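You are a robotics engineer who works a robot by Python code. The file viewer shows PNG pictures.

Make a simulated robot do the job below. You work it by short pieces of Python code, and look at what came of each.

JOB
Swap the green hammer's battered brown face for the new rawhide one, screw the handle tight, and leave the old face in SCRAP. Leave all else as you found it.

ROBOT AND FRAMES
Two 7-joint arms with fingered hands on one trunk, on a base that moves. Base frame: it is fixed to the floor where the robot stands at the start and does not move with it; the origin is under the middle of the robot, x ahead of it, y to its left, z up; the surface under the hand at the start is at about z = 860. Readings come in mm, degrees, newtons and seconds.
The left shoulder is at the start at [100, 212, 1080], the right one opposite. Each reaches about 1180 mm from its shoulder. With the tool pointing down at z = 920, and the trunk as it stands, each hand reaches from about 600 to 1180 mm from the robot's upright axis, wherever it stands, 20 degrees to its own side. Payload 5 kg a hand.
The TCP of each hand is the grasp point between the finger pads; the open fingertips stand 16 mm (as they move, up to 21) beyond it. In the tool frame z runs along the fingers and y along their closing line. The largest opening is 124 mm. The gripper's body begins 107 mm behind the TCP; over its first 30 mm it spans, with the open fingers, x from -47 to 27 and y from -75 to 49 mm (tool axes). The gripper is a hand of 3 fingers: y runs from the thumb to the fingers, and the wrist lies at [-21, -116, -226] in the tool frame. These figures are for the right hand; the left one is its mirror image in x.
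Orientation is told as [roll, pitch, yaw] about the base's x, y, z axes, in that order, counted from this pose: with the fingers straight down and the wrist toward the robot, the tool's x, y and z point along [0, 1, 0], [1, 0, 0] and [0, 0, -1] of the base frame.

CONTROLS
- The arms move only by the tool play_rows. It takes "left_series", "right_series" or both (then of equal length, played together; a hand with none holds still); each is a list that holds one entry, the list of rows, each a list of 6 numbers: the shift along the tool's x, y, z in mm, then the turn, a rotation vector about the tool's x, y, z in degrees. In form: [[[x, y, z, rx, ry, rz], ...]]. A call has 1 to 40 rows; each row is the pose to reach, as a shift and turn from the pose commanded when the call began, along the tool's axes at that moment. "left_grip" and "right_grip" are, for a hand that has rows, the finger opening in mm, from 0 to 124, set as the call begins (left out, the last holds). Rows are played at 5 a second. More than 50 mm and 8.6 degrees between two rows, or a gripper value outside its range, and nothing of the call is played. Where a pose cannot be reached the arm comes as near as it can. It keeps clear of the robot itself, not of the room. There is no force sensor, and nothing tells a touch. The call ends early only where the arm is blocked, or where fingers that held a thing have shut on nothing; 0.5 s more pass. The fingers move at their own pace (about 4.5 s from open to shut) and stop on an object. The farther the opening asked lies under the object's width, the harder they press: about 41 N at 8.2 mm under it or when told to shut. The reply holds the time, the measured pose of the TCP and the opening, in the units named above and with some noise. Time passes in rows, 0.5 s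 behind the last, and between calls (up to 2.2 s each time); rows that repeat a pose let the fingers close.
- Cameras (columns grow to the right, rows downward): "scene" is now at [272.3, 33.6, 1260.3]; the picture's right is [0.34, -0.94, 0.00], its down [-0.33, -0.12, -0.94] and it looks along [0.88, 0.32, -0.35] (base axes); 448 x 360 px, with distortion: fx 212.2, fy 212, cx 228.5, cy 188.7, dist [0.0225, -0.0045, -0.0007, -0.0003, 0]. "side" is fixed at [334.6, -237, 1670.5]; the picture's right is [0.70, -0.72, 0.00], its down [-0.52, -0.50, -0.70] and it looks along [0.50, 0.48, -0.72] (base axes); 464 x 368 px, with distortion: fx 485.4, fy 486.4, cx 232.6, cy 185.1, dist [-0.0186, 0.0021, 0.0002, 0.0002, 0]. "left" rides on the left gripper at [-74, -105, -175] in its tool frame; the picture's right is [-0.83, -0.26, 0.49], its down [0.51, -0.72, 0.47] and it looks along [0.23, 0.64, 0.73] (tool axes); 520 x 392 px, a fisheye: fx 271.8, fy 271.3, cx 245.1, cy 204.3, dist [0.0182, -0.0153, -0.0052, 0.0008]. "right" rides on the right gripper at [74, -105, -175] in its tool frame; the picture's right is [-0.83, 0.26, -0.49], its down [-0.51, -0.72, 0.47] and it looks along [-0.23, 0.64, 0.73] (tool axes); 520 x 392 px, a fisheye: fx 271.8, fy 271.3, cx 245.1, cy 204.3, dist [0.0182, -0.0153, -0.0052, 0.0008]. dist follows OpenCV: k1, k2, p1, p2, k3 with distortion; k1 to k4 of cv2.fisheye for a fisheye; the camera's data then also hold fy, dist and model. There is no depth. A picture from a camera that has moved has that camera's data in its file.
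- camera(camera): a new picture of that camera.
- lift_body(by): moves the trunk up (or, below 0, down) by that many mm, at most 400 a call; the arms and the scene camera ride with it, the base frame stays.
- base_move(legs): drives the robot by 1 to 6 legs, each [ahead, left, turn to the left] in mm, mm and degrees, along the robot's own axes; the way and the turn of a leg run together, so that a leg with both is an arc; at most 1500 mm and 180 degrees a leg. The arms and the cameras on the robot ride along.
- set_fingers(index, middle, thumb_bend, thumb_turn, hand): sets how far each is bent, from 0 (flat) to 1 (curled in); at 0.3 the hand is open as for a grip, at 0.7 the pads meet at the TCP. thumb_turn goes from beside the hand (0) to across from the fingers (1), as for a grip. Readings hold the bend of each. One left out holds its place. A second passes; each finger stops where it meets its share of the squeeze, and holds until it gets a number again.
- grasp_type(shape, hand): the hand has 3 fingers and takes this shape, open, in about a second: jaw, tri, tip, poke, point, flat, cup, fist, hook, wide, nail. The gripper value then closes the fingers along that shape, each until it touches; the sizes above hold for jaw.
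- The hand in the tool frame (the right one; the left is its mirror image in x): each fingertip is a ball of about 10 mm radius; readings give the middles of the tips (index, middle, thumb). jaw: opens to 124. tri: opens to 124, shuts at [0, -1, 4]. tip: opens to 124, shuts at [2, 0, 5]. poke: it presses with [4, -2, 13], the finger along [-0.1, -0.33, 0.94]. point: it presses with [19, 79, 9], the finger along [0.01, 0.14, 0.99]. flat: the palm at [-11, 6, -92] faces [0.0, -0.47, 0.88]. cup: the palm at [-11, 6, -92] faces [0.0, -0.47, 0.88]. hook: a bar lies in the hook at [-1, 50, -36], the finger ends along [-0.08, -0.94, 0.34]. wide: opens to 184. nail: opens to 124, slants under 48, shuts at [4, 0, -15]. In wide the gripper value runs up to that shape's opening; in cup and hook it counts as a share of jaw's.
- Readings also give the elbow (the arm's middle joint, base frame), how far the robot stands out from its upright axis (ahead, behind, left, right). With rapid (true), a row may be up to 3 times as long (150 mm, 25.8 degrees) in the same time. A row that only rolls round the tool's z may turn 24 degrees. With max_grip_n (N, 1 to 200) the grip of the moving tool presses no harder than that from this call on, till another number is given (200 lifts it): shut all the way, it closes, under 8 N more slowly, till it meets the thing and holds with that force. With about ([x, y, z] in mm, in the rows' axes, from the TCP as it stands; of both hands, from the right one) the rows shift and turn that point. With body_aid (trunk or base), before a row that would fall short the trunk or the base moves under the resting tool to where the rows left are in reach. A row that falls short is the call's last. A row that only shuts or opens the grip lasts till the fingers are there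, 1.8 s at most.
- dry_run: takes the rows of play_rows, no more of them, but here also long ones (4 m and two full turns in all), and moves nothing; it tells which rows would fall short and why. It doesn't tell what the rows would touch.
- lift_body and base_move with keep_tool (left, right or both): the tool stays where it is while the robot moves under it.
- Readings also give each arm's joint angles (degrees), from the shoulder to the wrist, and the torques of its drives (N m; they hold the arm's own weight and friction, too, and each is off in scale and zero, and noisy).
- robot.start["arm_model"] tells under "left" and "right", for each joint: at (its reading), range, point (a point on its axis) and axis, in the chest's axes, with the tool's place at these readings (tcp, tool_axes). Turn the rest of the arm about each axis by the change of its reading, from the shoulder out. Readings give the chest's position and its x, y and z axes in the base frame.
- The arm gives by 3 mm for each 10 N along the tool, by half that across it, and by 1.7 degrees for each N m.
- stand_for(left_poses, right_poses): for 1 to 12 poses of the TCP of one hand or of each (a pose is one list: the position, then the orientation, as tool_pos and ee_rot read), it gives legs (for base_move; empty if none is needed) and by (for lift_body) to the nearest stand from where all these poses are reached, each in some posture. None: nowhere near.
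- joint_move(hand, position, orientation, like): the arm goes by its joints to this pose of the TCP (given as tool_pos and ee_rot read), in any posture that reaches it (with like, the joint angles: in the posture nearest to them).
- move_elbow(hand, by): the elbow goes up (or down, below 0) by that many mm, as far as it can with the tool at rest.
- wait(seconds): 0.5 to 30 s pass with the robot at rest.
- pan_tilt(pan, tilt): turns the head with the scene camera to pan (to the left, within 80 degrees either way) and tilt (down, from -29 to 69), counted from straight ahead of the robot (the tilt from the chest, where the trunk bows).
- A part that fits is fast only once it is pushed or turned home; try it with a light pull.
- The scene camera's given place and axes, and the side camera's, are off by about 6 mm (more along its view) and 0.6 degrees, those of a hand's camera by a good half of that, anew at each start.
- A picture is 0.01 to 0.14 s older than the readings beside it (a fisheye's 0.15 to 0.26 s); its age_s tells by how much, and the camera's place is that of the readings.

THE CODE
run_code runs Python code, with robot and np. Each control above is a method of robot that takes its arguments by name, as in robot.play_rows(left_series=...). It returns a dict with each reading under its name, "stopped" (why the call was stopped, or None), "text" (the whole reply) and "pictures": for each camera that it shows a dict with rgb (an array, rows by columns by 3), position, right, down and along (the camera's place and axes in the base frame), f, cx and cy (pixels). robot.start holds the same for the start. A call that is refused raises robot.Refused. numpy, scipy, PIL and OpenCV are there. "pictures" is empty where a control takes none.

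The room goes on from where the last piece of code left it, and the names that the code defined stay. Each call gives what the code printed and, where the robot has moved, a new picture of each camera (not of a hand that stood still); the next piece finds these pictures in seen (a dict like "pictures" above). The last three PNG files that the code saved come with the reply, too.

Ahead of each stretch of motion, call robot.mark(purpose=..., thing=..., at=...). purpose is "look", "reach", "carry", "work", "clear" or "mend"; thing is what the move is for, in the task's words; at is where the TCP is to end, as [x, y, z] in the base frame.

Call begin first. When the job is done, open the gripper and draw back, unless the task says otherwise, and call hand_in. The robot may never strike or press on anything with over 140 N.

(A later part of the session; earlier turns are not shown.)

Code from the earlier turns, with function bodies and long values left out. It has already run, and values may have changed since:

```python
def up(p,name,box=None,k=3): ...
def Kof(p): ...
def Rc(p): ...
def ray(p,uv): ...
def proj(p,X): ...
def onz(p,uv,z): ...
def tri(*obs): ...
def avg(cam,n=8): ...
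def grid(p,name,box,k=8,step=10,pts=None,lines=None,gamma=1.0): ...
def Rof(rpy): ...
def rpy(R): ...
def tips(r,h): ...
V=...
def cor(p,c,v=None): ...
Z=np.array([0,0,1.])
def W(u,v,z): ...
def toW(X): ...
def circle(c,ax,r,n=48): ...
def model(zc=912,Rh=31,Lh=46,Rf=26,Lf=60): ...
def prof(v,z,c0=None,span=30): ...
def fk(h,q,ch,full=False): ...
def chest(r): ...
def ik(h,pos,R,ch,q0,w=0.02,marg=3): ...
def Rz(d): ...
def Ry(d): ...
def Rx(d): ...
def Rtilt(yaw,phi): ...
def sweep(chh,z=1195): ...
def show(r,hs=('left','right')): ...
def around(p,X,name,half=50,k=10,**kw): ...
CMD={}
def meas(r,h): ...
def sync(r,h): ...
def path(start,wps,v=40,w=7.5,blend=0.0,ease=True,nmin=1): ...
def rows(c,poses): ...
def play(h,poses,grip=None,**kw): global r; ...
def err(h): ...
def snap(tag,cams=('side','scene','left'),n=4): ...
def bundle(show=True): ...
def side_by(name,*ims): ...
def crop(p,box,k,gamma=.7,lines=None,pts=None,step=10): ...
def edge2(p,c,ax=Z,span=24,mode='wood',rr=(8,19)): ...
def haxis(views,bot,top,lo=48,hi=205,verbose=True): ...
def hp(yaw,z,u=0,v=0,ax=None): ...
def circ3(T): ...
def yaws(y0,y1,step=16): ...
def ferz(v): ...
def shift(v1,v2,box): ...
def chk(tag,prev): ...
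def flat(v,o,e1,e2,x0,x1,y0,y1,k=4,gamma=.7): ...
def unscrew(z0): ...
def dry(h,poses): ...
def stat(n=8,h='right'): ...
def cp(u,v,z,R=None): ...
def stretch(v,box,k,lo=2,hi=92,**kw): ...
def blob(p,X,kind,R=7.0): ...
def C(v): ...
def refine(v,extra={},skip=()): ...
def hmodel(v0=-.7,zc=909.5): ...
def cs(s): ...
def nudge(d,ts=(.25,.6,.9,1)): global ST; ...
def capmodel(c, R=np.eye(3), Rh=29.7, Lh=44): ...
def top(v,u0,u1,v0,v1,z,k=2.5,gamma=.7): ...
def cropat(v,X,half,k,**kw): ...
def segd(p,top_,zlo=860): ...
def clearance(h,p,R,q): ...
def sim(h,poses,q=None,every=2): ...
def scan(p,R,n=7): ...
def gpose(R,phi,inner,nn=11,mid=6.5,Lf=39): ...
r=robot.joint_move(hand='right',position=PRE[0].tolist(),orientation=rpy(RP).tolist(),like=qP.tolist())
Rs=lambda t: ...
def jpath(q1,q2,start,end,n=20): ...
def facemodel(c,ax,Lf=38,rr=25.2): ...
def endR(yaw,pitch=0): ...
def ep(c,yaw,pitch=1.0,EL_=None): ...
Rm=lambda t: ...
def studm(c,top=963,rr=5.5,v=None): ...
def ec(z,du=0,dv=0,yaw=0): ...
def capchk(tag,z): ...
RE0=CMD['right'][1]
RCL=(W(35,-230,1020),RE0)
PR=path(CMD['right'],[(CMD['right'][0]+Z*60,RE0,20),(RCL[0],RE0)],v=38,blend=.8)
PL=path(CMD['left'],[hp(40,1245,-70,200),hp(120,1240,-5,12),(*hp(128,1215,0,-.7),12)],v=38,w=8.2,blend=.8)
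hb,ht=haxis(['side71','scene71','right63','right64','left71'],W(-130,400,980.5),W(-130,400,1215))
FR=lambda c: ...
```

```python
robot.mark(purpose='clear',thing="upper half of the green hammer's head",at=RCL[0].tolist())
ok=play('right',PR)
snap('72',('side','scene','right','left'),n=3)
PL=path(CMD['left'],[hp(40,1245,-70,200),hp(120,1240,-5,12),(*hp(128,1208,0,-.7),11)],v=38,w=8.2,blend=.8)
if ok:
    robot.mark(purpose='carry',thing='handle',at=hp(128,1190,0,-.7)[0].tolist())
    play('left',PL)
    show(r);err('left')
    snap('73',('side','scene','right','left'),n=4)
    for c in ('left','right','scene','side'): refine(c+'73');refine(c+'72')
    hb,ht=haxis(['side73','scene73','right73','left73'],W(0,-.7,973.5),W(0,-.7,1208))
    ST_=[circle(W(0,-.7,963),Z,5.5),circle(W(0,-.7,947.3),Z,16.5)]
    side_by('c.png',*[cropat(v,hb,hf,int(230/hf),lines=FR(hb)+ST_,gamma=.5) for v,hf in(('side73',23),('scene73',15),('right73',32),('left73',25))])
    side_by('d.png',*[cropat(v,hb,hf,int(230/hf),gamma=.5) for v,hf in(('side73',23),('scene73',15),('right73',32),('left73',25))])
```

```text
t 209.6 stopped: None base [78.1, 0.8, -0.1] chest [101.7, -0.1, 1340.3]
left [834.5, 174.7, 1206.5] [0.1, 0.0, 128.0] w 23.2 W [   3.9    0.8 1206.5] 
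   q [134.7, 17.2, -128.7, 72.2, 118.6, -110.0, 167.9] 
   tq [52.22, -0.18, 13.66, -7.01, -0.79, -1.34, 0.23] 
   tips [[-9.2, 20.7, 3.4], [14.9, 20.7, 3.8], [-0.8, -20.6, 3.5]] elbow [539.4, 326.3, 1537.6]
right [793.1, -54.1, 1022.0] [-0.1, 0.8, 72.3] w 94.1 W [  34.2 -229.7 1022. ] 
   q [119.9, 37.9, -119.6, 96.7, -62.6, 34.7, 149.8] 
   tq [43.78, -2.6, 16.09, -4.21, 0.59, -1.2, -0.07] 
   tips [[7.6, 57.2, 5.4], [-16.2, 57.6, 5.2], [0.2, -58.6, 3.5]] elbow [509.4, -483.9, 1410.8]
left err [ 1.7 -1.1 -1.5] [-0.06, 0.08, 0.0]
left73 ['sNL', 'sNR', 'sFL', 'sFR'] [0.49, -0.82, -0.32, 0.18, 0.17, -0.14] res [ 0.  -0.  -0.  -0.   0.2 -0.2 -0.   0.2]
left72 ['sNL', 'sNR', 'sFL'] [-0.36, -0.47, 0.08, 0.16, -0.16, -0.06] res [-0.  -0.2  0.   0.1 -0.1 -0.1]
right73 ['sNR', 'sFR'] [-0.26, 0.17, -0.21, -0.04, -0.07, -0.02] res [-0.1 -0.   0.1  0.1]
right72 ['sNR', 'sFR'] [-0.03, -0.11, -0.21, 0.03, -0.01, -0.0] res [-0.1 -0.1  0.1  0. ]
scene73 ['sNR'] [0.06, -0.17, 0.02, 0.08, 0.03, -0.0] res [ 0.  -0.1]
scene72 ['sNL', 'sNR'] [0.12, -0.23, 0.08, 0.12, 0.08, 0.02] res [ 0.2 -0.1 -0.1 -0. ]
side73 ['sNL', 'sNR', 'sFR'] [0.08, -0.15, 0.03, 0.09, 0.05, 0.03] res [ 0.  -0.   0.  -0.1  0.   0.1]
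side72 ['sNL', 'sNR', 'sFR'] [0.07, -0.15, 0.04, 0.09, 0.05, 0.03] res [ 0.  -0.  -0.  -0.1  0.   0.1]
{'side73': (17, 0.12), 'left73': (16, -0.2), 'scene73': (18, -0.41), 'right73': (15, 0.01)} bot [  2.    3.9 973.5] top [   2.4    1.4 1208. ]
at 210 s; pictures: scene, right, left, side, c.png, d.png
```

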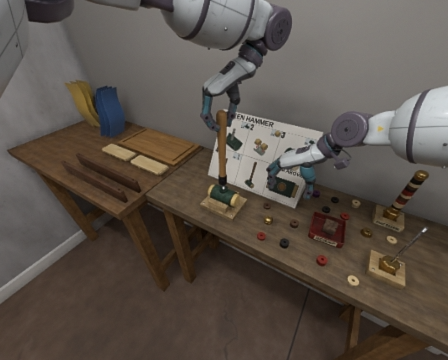

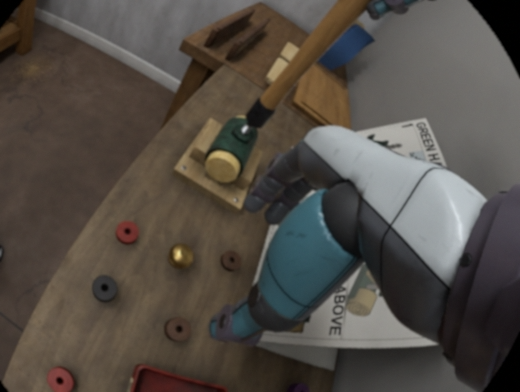

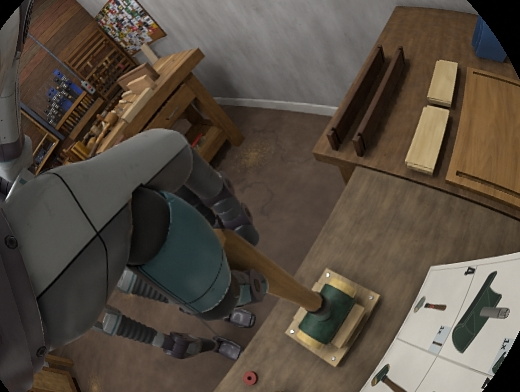

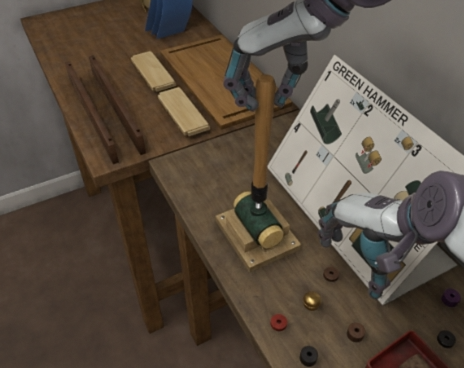

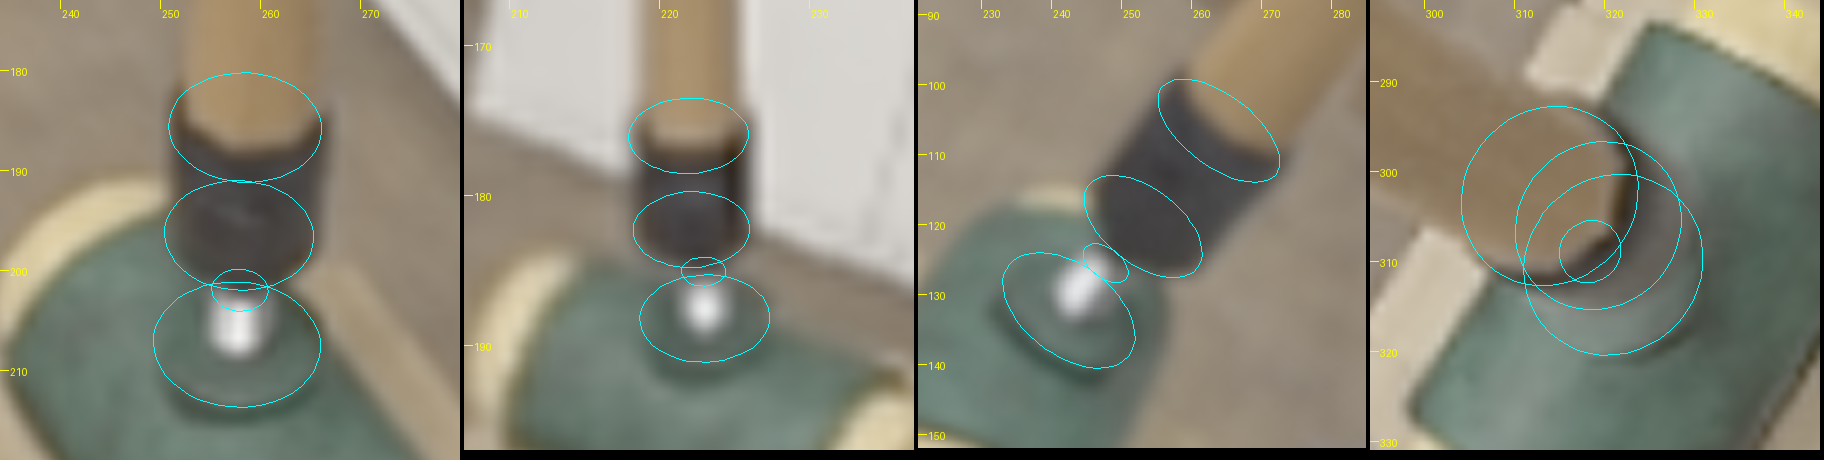

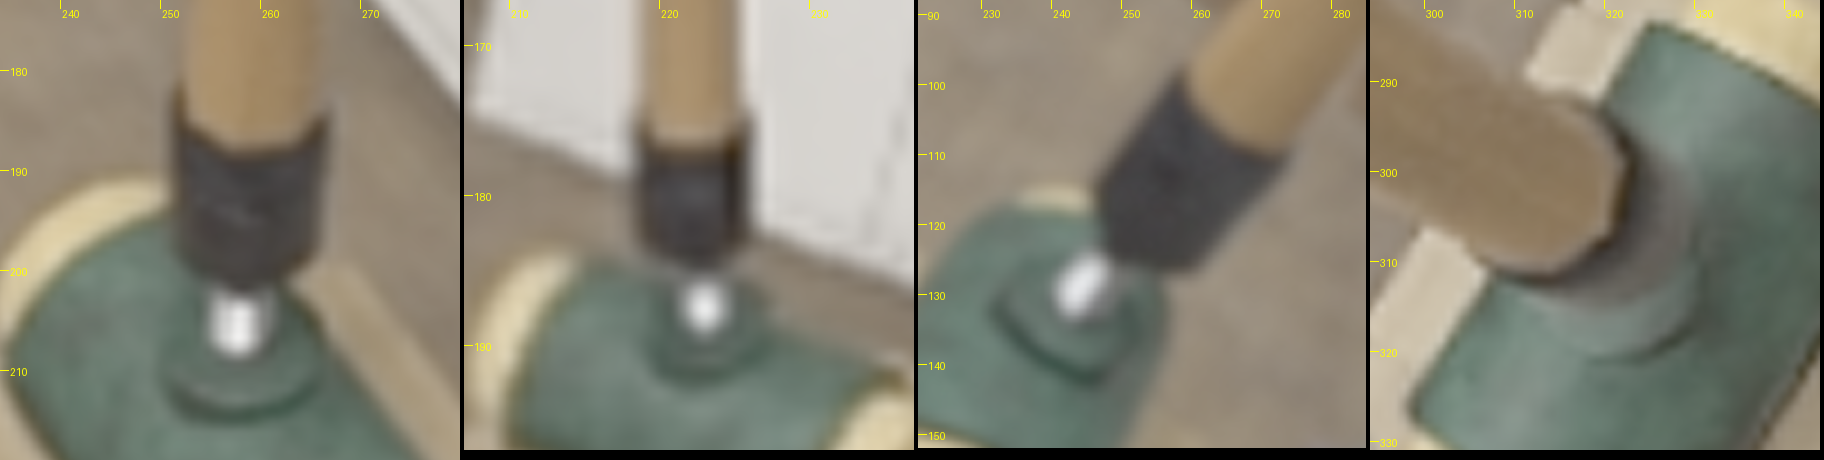

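```python
HU,HV=-2.1,-.7-4.0
play('left',[hp(128,1208-5*t,HU*t,-.7+(HV+.7)*t) for t in(.3,.7,.95,1)])
def hchk(tag,z,zb=None,n=3):
    global hb,ht
    snap(tag,('side','scene','right','left'),n=n)
    import io,contextlib
    with contextlib.redirect_stdout(io.StringIO()):
        for c in ('left','right','scene','side'): refine(c+tag)
    hb,ht=haxis([c+tag for c in('side','scene','right','left')],W(0,-.7,z-234.5 if zb is None else zb),W(0,-.7,z))
    side_by('c.png',*[cropat(c+tag,W(0,-.7,960),hf,int(230/hf),lines=FR(hb)+ST_,gamma=.5) for c,hf in(('side',23),('scene',15),('right',32),('left',25))])
    side_by('d.png',*[cropat(c+tag,W(0,-.7,960),hf,int(230/hf),gamma=.5) for c,hf in(('side',23),('scene',15),('right',32),('left',25))])
show(r,['left']);err('left');hchk('74',1203)
```

```text
t 210.5 stopped: None base [78.1, 0.8, -0.1] chest [101.7, 0.1, 1340.3]
left [830.3, 171.5, 1202.5] [0.0, -0.2, 127.8] w 23.3 W [   0.9   -3.5 1202.5] 
   q [134.6, 17.3, -128.6, 72.9, 118.6, -109.7, 168.6] 
   tq [52.45, -0.19, 14.31, -7.46, -0.66, -1.6, 0.26] 
   tips [[-9.2, 20.7, 3.4], [14.9, 20.7, 3.8], [-0.8, -20.6, 3.5]] elbow [541.1, 328.8, 1532.4]
left err [ 0.7 -1.1 -0.5] [0.16, 0.12, -0.2]
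{'scene74': (20, -0.1), 'side74': (17, 0.25), 'left74': (16, -0.15), 'right74': (16, -0.1)} bot [ -0.3  -1.8 968.5] top [   0.7   -2.5 1203. ]
at 211 s; pictures: scene, left, side, c.png, d.png
```

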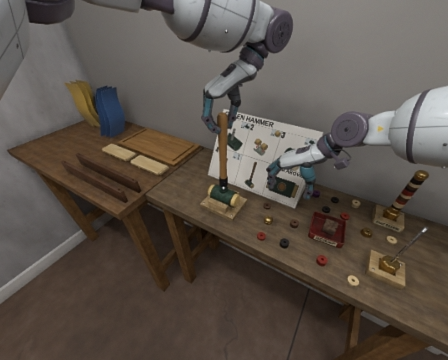

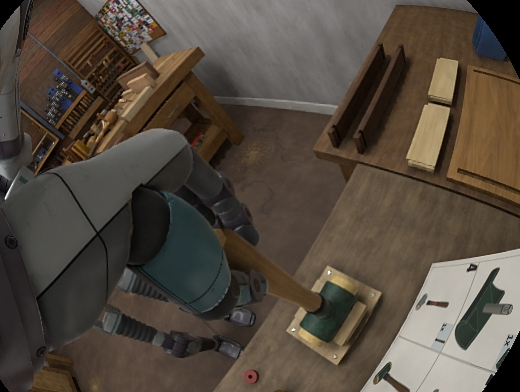

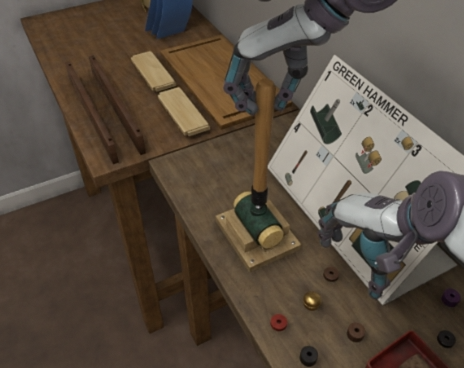

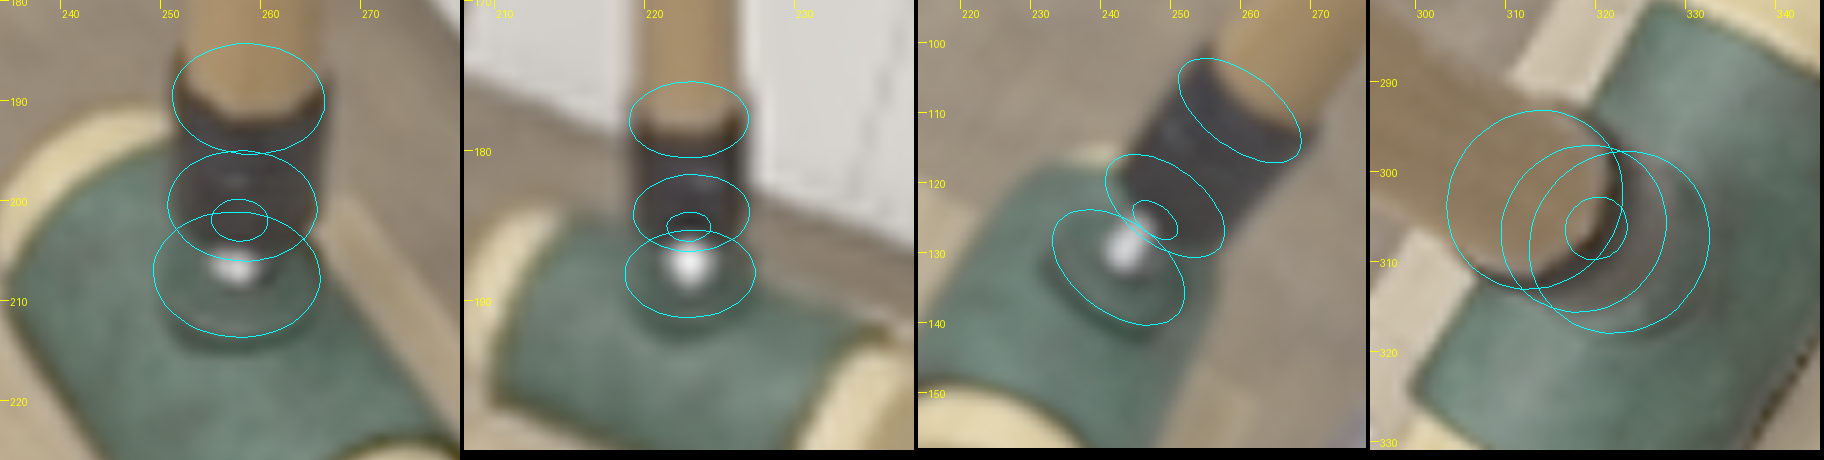

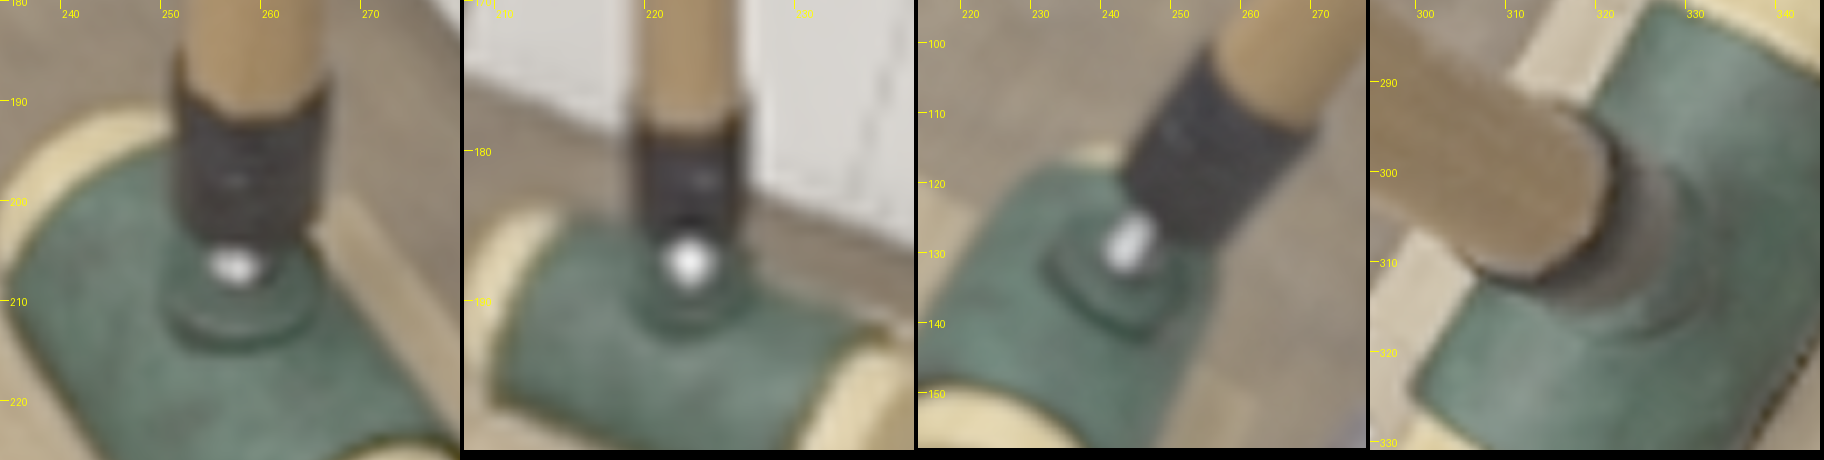

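```python
HU,HV=-2.1,-3.7
play('left',[hp(128,z,HU,HV) for z in(1202,1200,1197.5,1195,1192.5,1190.5,1189.5)])
show(r,['left']);err('left');hchk('75',1189.5)
print({v:ferz(v) for v in ['side','side20','side21','side22','side75']})
```

```text
t 212.0 stopped: None base [78.1, 0.8, -0.1] chest [101.4, 0.4, 1340.4]
left [831.5, 172.3, 1190.0] [0.0, 0.0, 128.0] w 23.3 W [   1.8   -2.4 1190. ] 
   q [133.8, 17.5, -128.6, 73.3, 118.2, -109.0, 169.0] 
   tq [48.34, -2.78, 13.42, -5.21, 0.07, -0.98, 0.12] 
   tips [[-9.2, 20.7, 3.4], [14.9, 20.7, 3.8], [-0.8, -20.6, 3.5]] elbow [544.7, 327.7, 1529.8]
left err [ 1.6 -1.2  0.5] [0.0, 0.0, 0.0]
{'left75': (15, -0.18), 'right75': (16, -0.08), 'scene75': (19, -0.54), 'side75': (17, 0.57)} bot [ -0.5  -1.6 955. ] top [   0.1   -2.1 1189.5]
{'side': 197.86, 'side20': 195.54, 'side21': 195.52, 'side22': 194.98, 'side75': 195.1}
at 212 s; pictures: scene, left, side, c.png, d.png
```

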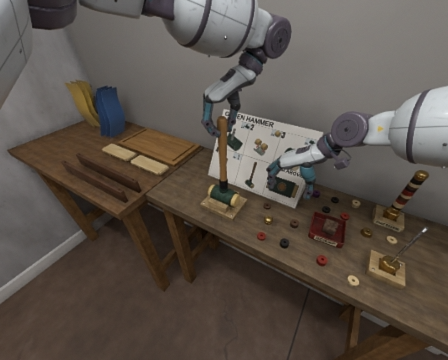

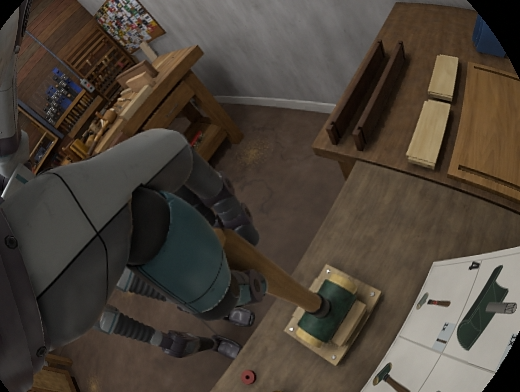

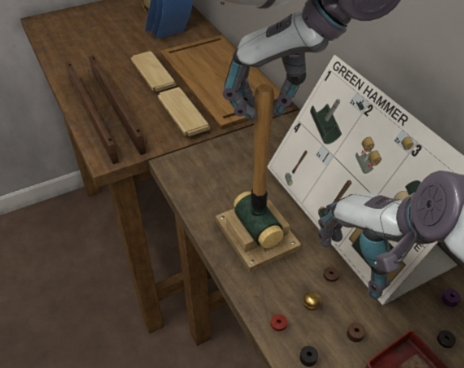

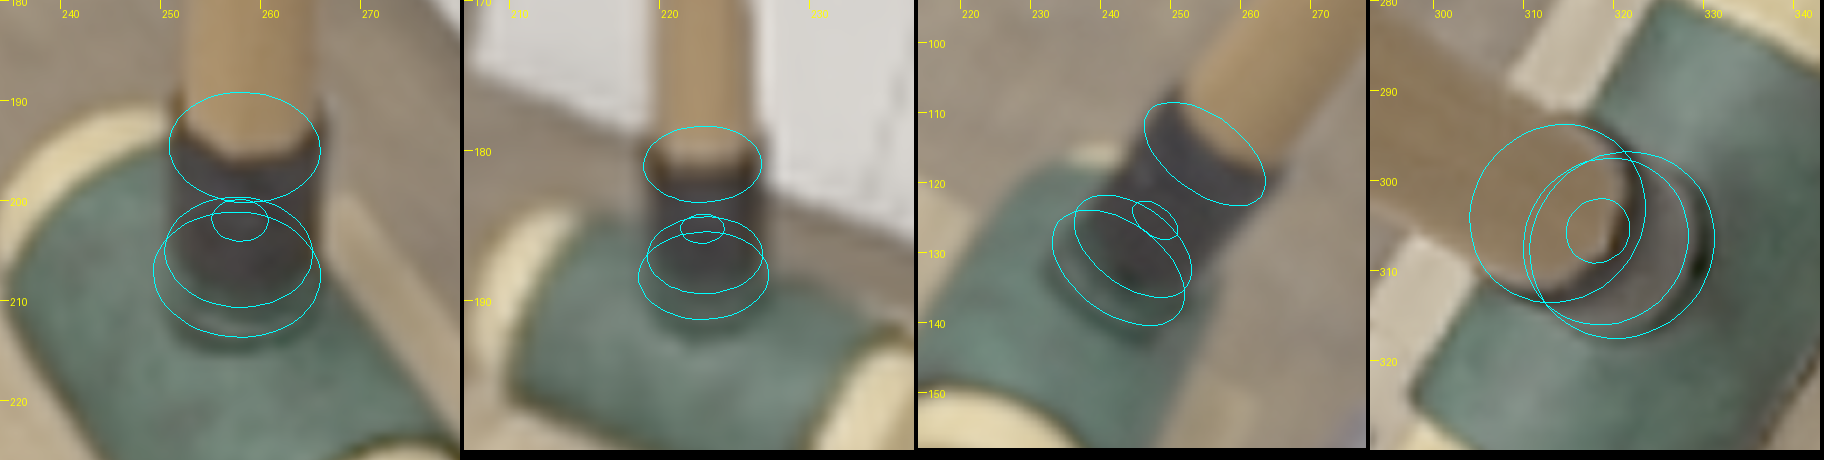

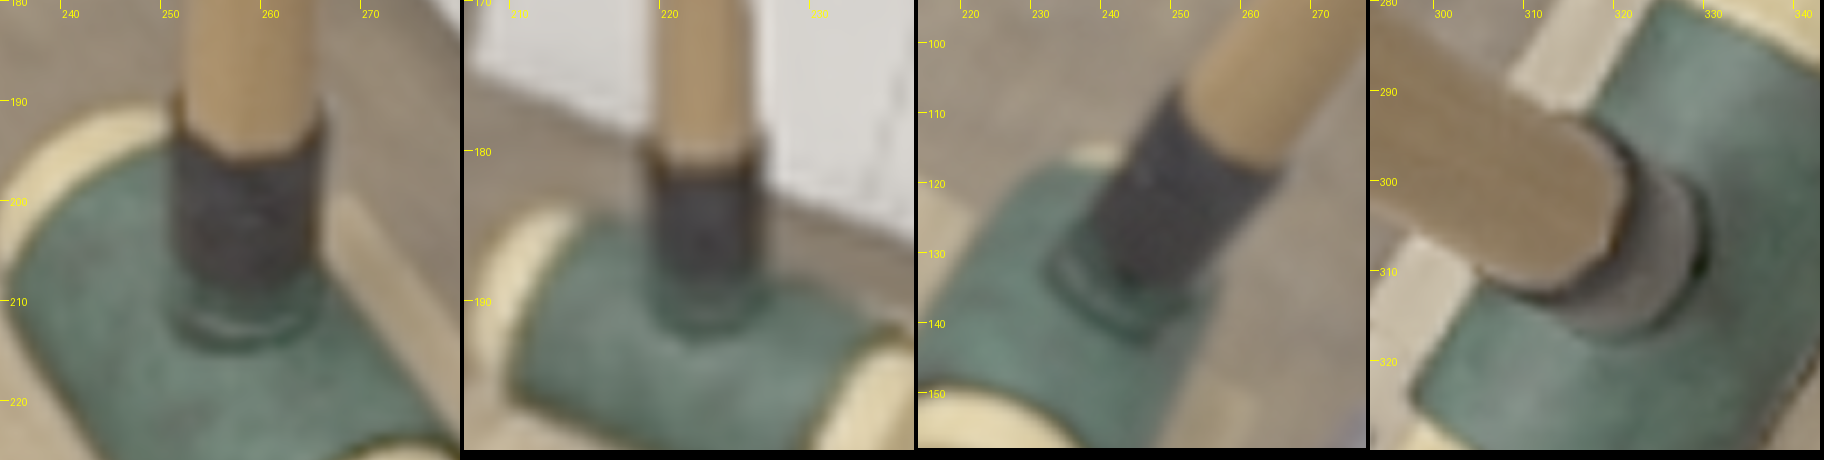

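```python
U0,V0=-2.4,-1.9
robot.mark(purpose='work',thing='handle',at=hp(-170,1187.6,U0,V0)[0].tolist())
ys=[125,119,111,103]+[y for y in np.linspace(103,-152,17)[1:]]+[-164,-170]
PS=[]
for i,y in enumerate(ys):
    t=min(1,(i+1)/4);PS.append(hp(y,1189.2-1.6*(128-y)/298,HU+(U0-HU)*t,HV+(V0-HV)*t))
play('left',PS)
show(r,['left']);err('left');hchk('76',1187.6);print(ferz('side76'))
side_by('e.png',*[crop(C(v),(225,75,300,255),4,gamma=.7) for v in('side','side75','side76')])
```

```text
t 217.2 stopped: None base [78.1, 0.8, -0.1] chest [101.5, 0.1, 1340.2]
left [827.8, 178.1, 1189.5] [0.0, 0.1, -169.8] w 23.4 W [  -3.5    2.  1189.5] 
   q [117.2, 26.5, -100.8, 61.1, 128.8, -115.3, -130.1] 
   tq [49.88, -2.5, 14.17, -0.07, 0.91, -0.38, 0.21] 
   tips [[-9.2, 20.7, 3.4], [14.9, 20.7, 3.8], [0.6, -20.2, 2.9]] elbow [559.9, 392.6, 1411.7]
left err [0.1 1.2 1.9] [0.02, -0.1, 0.2]
{'side76': (16, 0.21), 'left76': (13, -0.28), 'scene76': (19, -0.52), 'right76': (12, -0.43)} bot [ -0.1  -1.5 953.1] top [  -1.5   -0.  1187.6]
195.73
at 217 s; pictures: scene, left, side, c.png, d.png, e.png
```

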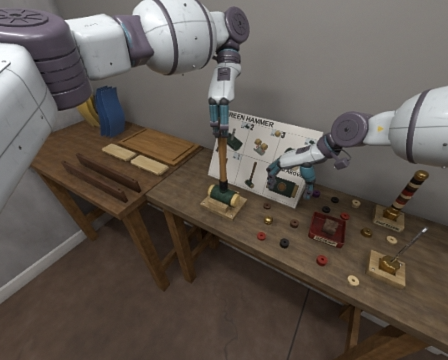

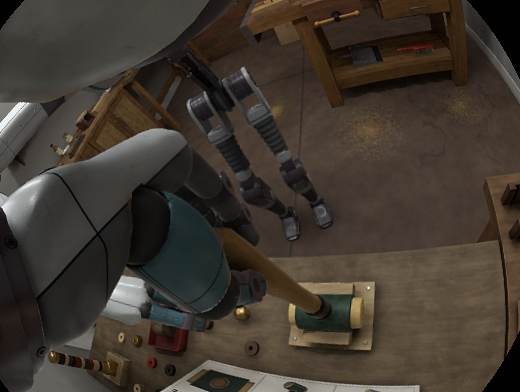

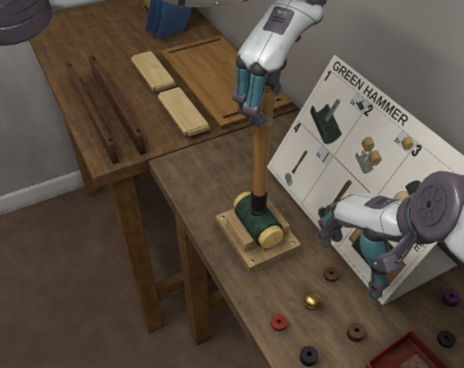

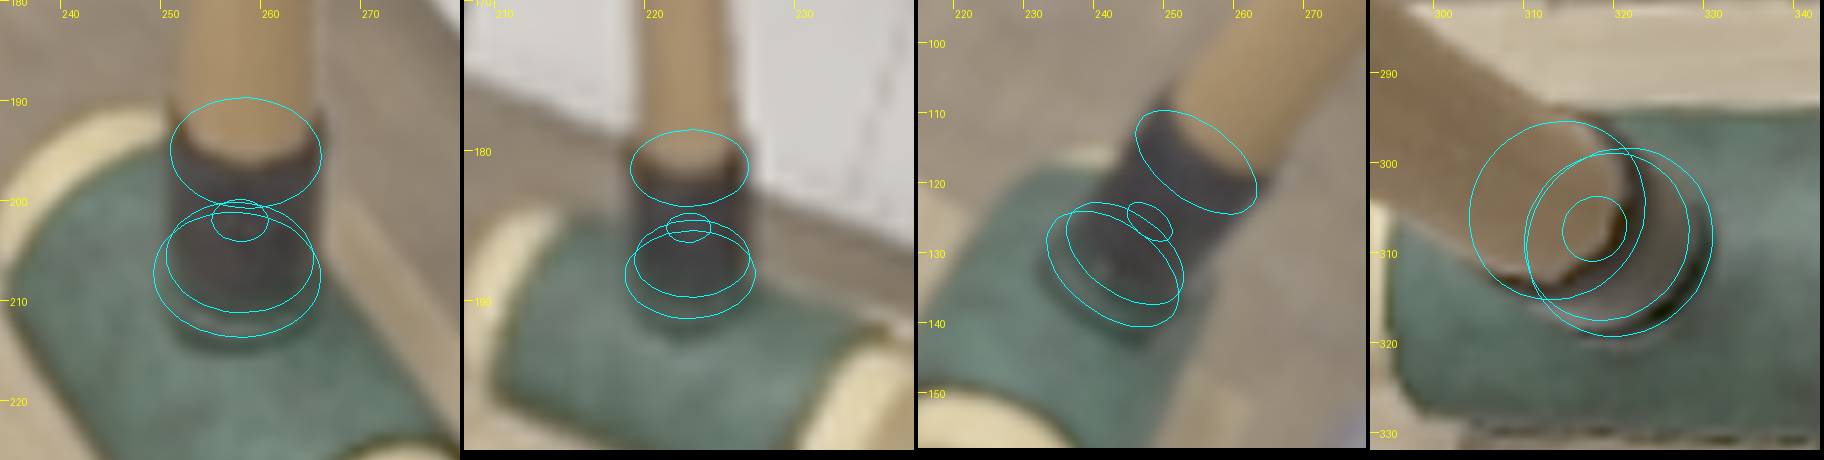

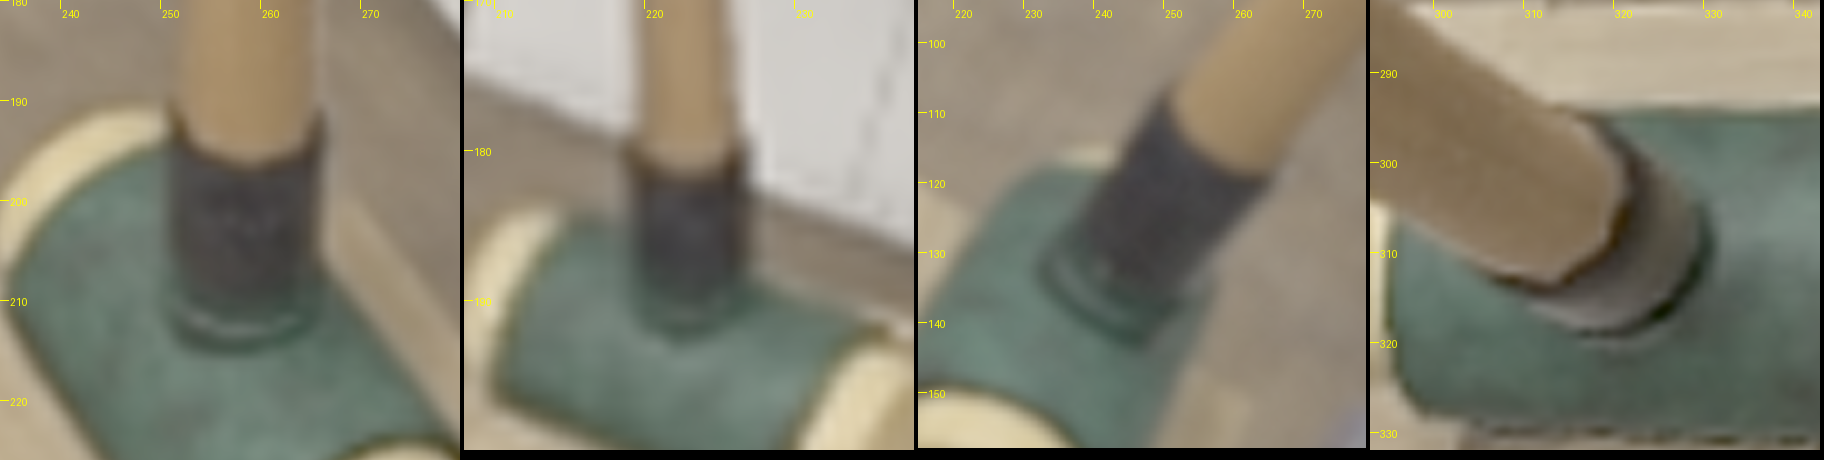

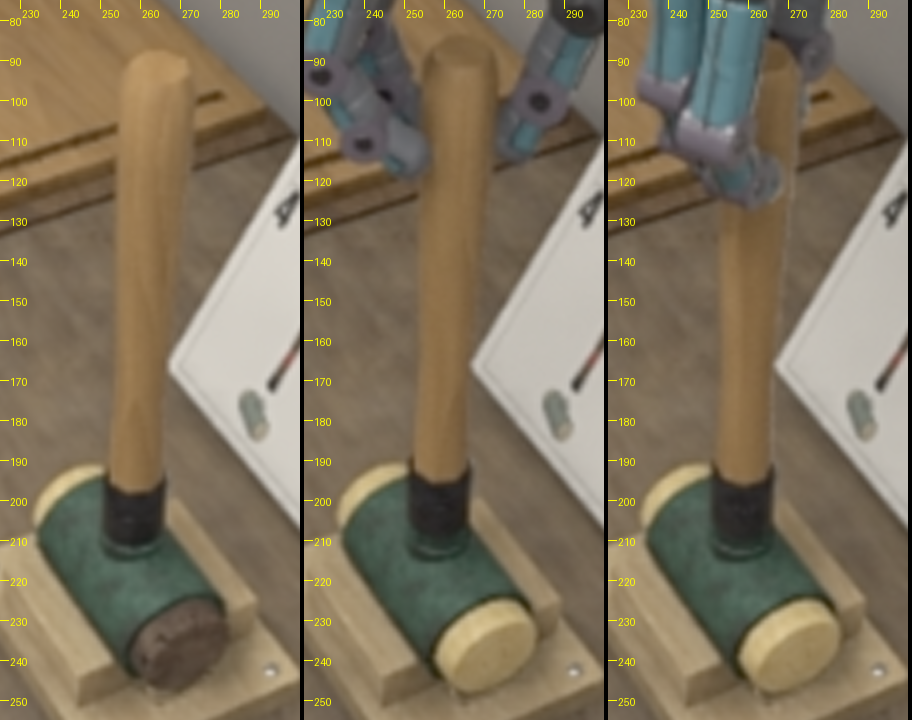

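```python
U0=-1.6
play('left',[hp(-170,z,U0,V0) for z in(1189.5,1191.5,1192.3)])
show(r,['left']);err('left');hchk('77',1189);print(ferz('side77'),shift('right76','right77',(240,108,268,128)))
```

```text
t 218.1 stopped: None base [78.1, 0.8, -0.1] chest [102.9, -0.1, 1339.6]
left [830.2, 178.0, 1188.6] [-0.1, -0.1, -169.9] w 23.4 W [  -1.2    2.7 1188.6] 
   q [117.9, 26.1, -102.1, 60.6, 129.6, -115.1, -130.6] 
   tq [56.41, -2.37, 18.02, -2.73, 1.15, -1.21, 0.2] 
   tips [[-9.2, 20.7, 3.4], [14.9, 20.7, 3.8], [-0.6, -21.1, 3.0]] elbow [560.8, 390.8, 1414.1]
left err [ 1.8  1.4 -3.7] [0.08, 0.12, 0.1]
{'left77': (14, -0.99), 'scene77': (19, -0.67), 'right77': (13, -0.49), 'side77': (16, 0.27)} bot [ -0.6  -2.  954.5] top [   0.1   -1.3 1189. ]
195.48 (-0.35, -0.11, 0.998)
at 218 s; pictures: scene, side, c.png, d.png
```

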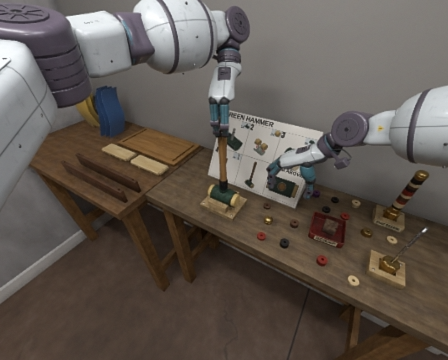

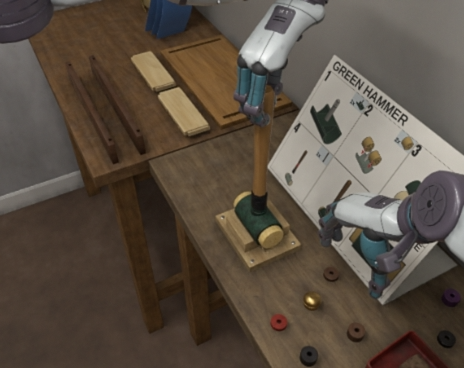

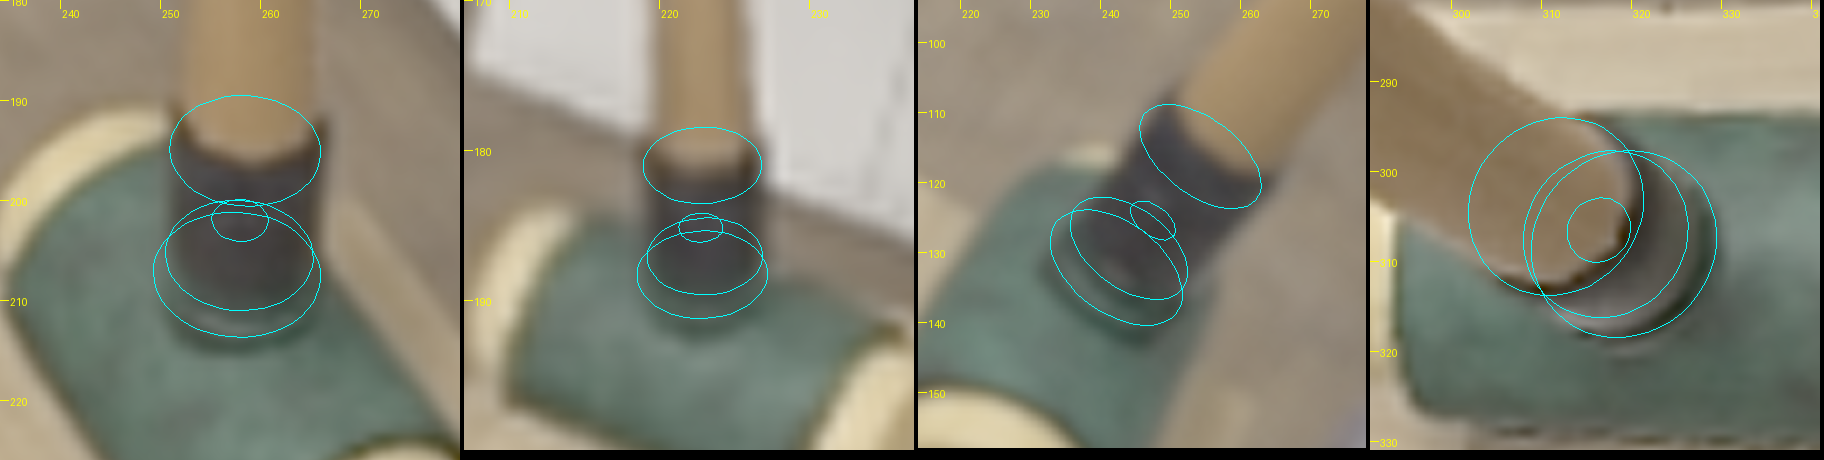

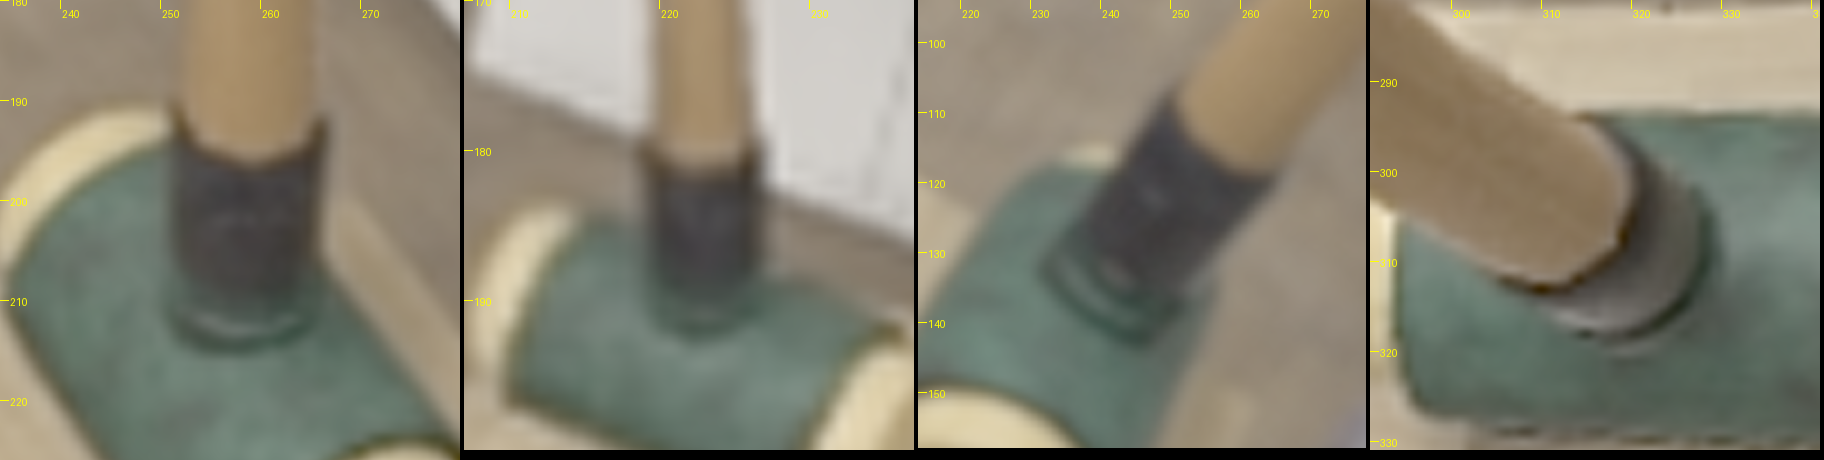

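```python
V0=-1.4
def back(z,y1=126):
    ok=play('left',[hp(y,z,U0,V0) for y in yaws(-170,y1,21)]);return ok
def stroke(z,y0=126,y1=-170,grip=17,step=18,pitch=1.9):
    if not play('left',[hp(y0,z,U0,V0)],grip=grip): return False
    print('grip',r['left_width'],r['left_fingertips'],r['left_joint torques'])
    return play('left',[hp(y,z-pitch*(y0-y)/360,U0,V0) for y in yaws(y0,y1,step)])
play('left',[hp(-170,z,U0,V0) for z in(1190,1188.5,1188)],grip=46)
print(r['left_width'])
if r['left_width']>33 and back(1188):
    hchk('78',1188,n=2);print(ferz('side78'),r['left_joint angles'],toW(r['left_tool_pos']))
    if np.linalg.norm(toW(ht)[:2])<4:
        stroke(1188)
        show(r,['left']);err('left');hchk('79',1186.5);print(ferz('side79'))
```

```text
44.3
{'scene78': (19, 0.15), 'right78': (13, -0.42), 'side78': (18, 0.58), 'left78': (16, 0.14)} bot [ -0.6  -1.8 953.5] top [   0.3   -2.4 1188. ]
195.53 [133.5, 17.9, -127.9, 74.0, 116.5, -109.0, 167.8] [  -0.1    0.5 1187.7]
grip 21.8 [[-8.6, 20.1, 5.8], [15.8, 20.0, 4.8], [0.3, -22.0, 3.0]] [52.15, -0.53, 14.05, -6.01, -0.77, -1.52, 0.36]
t 229.4 stopped: None base [78.0, 0.8, -0.1] chest [101.8, 0.3, 1341.3]
left [829.0, 176.8, 1184.2] [0.0, -0.2, -169.9] w 21.8 W [  -2.     1.2 1184.2] 
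   q [116.8, 26.1, -101.0, 60.4, 128.8, -115.2, -130.4] 
   tq [52.21, -2.3, 15.34, -1.0, 0.88, -0.68, 0.21] 
   tips [[-9.3, 19.8, 5.5], [15.7, 20.4, 3.6], [0.7, -20.8, 2.7]] elbow [559.6, 388.3, 1408.9]
left err [ 0.4 -0.3 -2.2] [-0.03, 0.2, 0.1]
{'scene79': (19, -0.1), 'left79': (14, -0.06), 'side79': (16, 0.02), 'right79': (16, -0.09)} bot [ -0.6  -3.1 952. ] top [   1.9    0.1 1186.5]
195.93
at 229 s; pictures: scene, left, side, c.png, d.png
```

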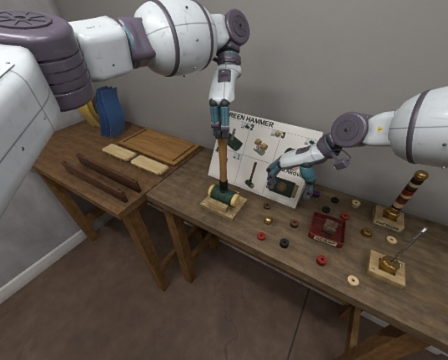

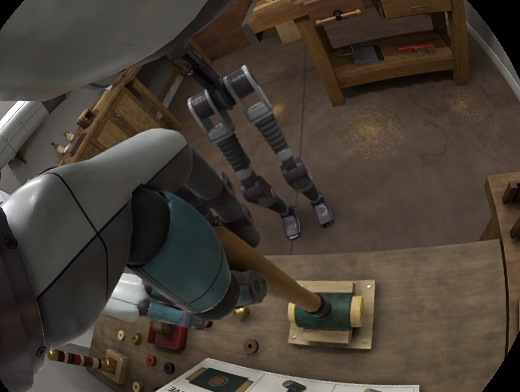

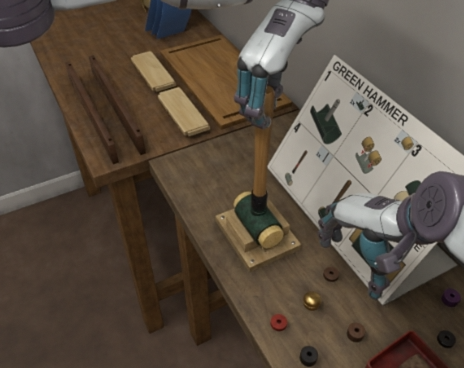

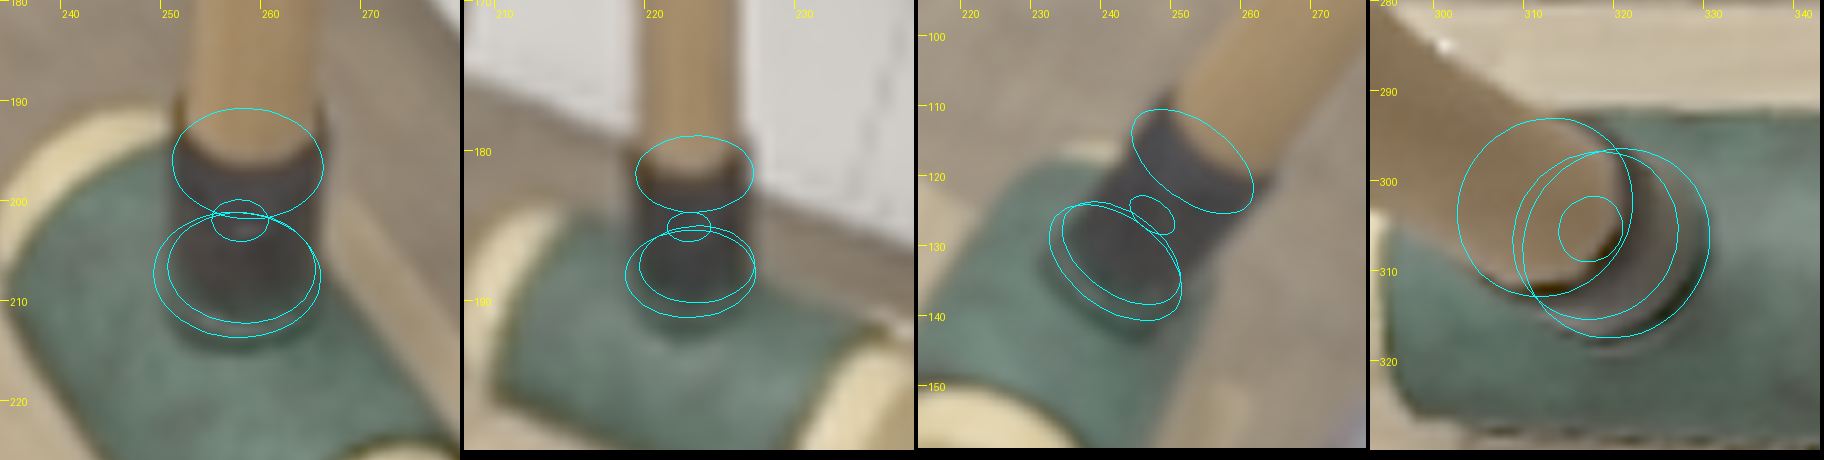

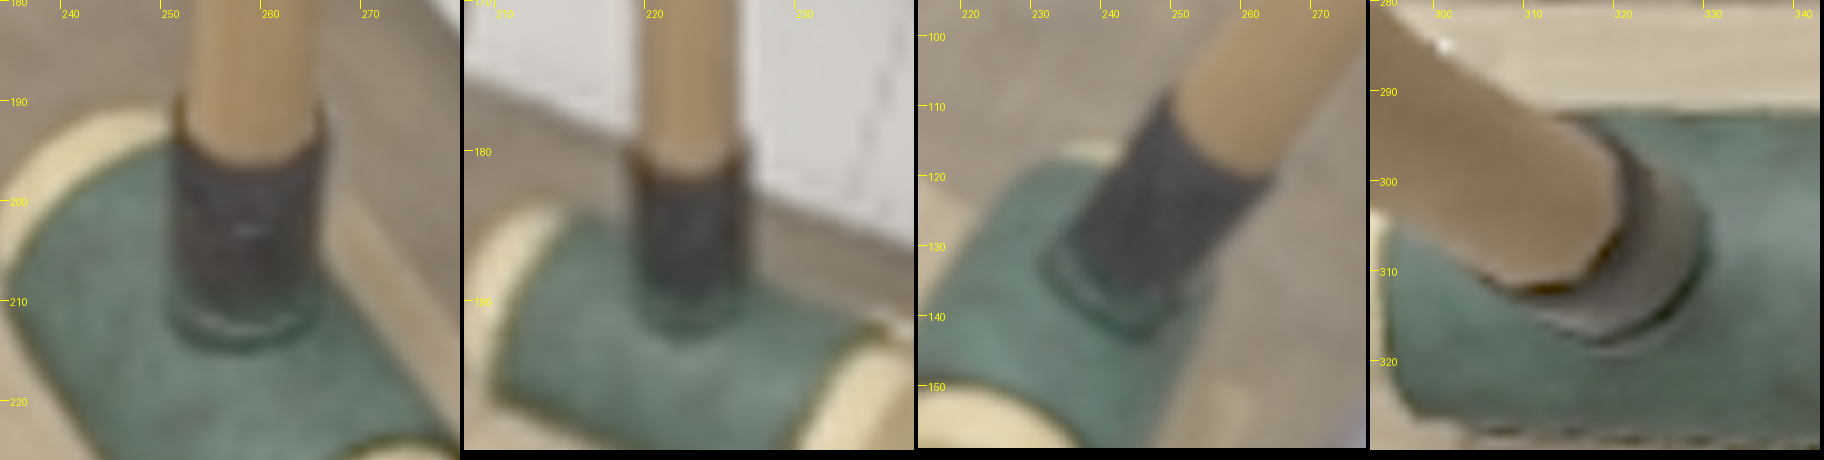

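```python
def cycle(tag,z,y1=-170,grip=17):
    p0=CMD['left']
    if not play('left',[p0],grip=46): return False
    z0=p0[0][2];ys=yaws(-170,126,21)
    if not play('left',[hp(y,z0+(z-z0)*(y+170)/296,U0,V0) for y in ys]): return False
    hchk(tag+'a',z,952,n=2);print('free',ferz('side'+tag+'a'))
    if np.linalg.norm(toW(ht)[:2])>5: print('leaning');return False
    if not play('left',[hp(126,z,U0,V0)],grip=grip): return False
    print('grip',r['left_width'],r['left_fingertips'],r['left_joint torques']);snap(tag+'b',('left',),n=2)
    if not play('left',[hp(y,z-1.8*(126-y)/360,U0,V0) for y in yaws(126,y1,18)]): return False
    print('end',r['left_width'],r['left_fingertips'],r['left_joint torques']);err('left')
    hchk(tag,z,952);print('ferz',ferz('side'+tag));return True
U0=-2.0
ok=cycle('80',1186.5) and cycle('81',1185.5)
side_by('e.png',*[crop(V[v][1],(225,225,345,335),4,gamma=.6) for v in('left80b','left80','left81b','left81') if v in V])
```

```text
{'scene80a': (19, -0.38), 'right80a': (16, 0.22), 'left80a': (15, -0.42), 'side80a': (18, 0.03)} bot [  0.2  -1.4 952. ] top [   1.3   -0.1 1186.5]
free 195.87
grip 24.9 [[-9.3, 19.7, 3.6], [16.2, 21.5, 4.6], [-0.5, -20.9, 2.7]] [51.98, -0.17, 13.73, -6.57, -0.82, -1.63, 0.19]
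end 23.0 [[-9.3, 19.1, 4.3], [16.2, 21.5, 4.6], [-0.8, -19.6, 2.3]] [55.65, -2.96, 16.4, -0.6, 1.3, -1.08, 0.14]
left err [-0.4  2.2 -1.7] [-0.15, 0.28, 0.1]
{'scene80': (19, -0.42), 'right80': (13, -0.3), 'left80': (12, -0.14), 'side80': (16, 0.48)} bot [ -0.1  -1.6 952. ] top [   0.3   -1.1 1186.5]
ferz 196.46
{'right81a': (13, -0.13), 'scene81a': (19, -0.28), 'side81a': (18, 0.45), 'left81a': (16, -0.08)} bot [  0.1  -1.  952. ] top [  -0.2   -0.8 1185.5]
free 196.48
grip 21.1 [[-8.5, 18.1, 3.5], [15.5, 20.4, 3.2], [-0.6, -21.0, 3.7]] [51.07, -2.73, 15.05, -5.64, -0.09, -1.33, 0.07]
end 21.1 [[-9.3, 16.5, 4.9], [15.5, 20.4, 3.2], [-1.2, -22.1, 2.3]] [53.19, -3.57, 15.96, -0.29, 1.21, -0.85, 0.11]
left err [ 1.8 -0.3 -1.8] [-0.13, 0.18, 0.1]
{'scene81': (20, -0.0), 'left81': (13, 0.16), 'side81': (15, -0.1), 'right81': (17, 0.12)} bot [ -0.1  -2.8 952. ] top [   3.5   -0.8 1185.5]
ferz 196.78
at 252 s; pictures: scene, side, c.png, d.png, e.png
```

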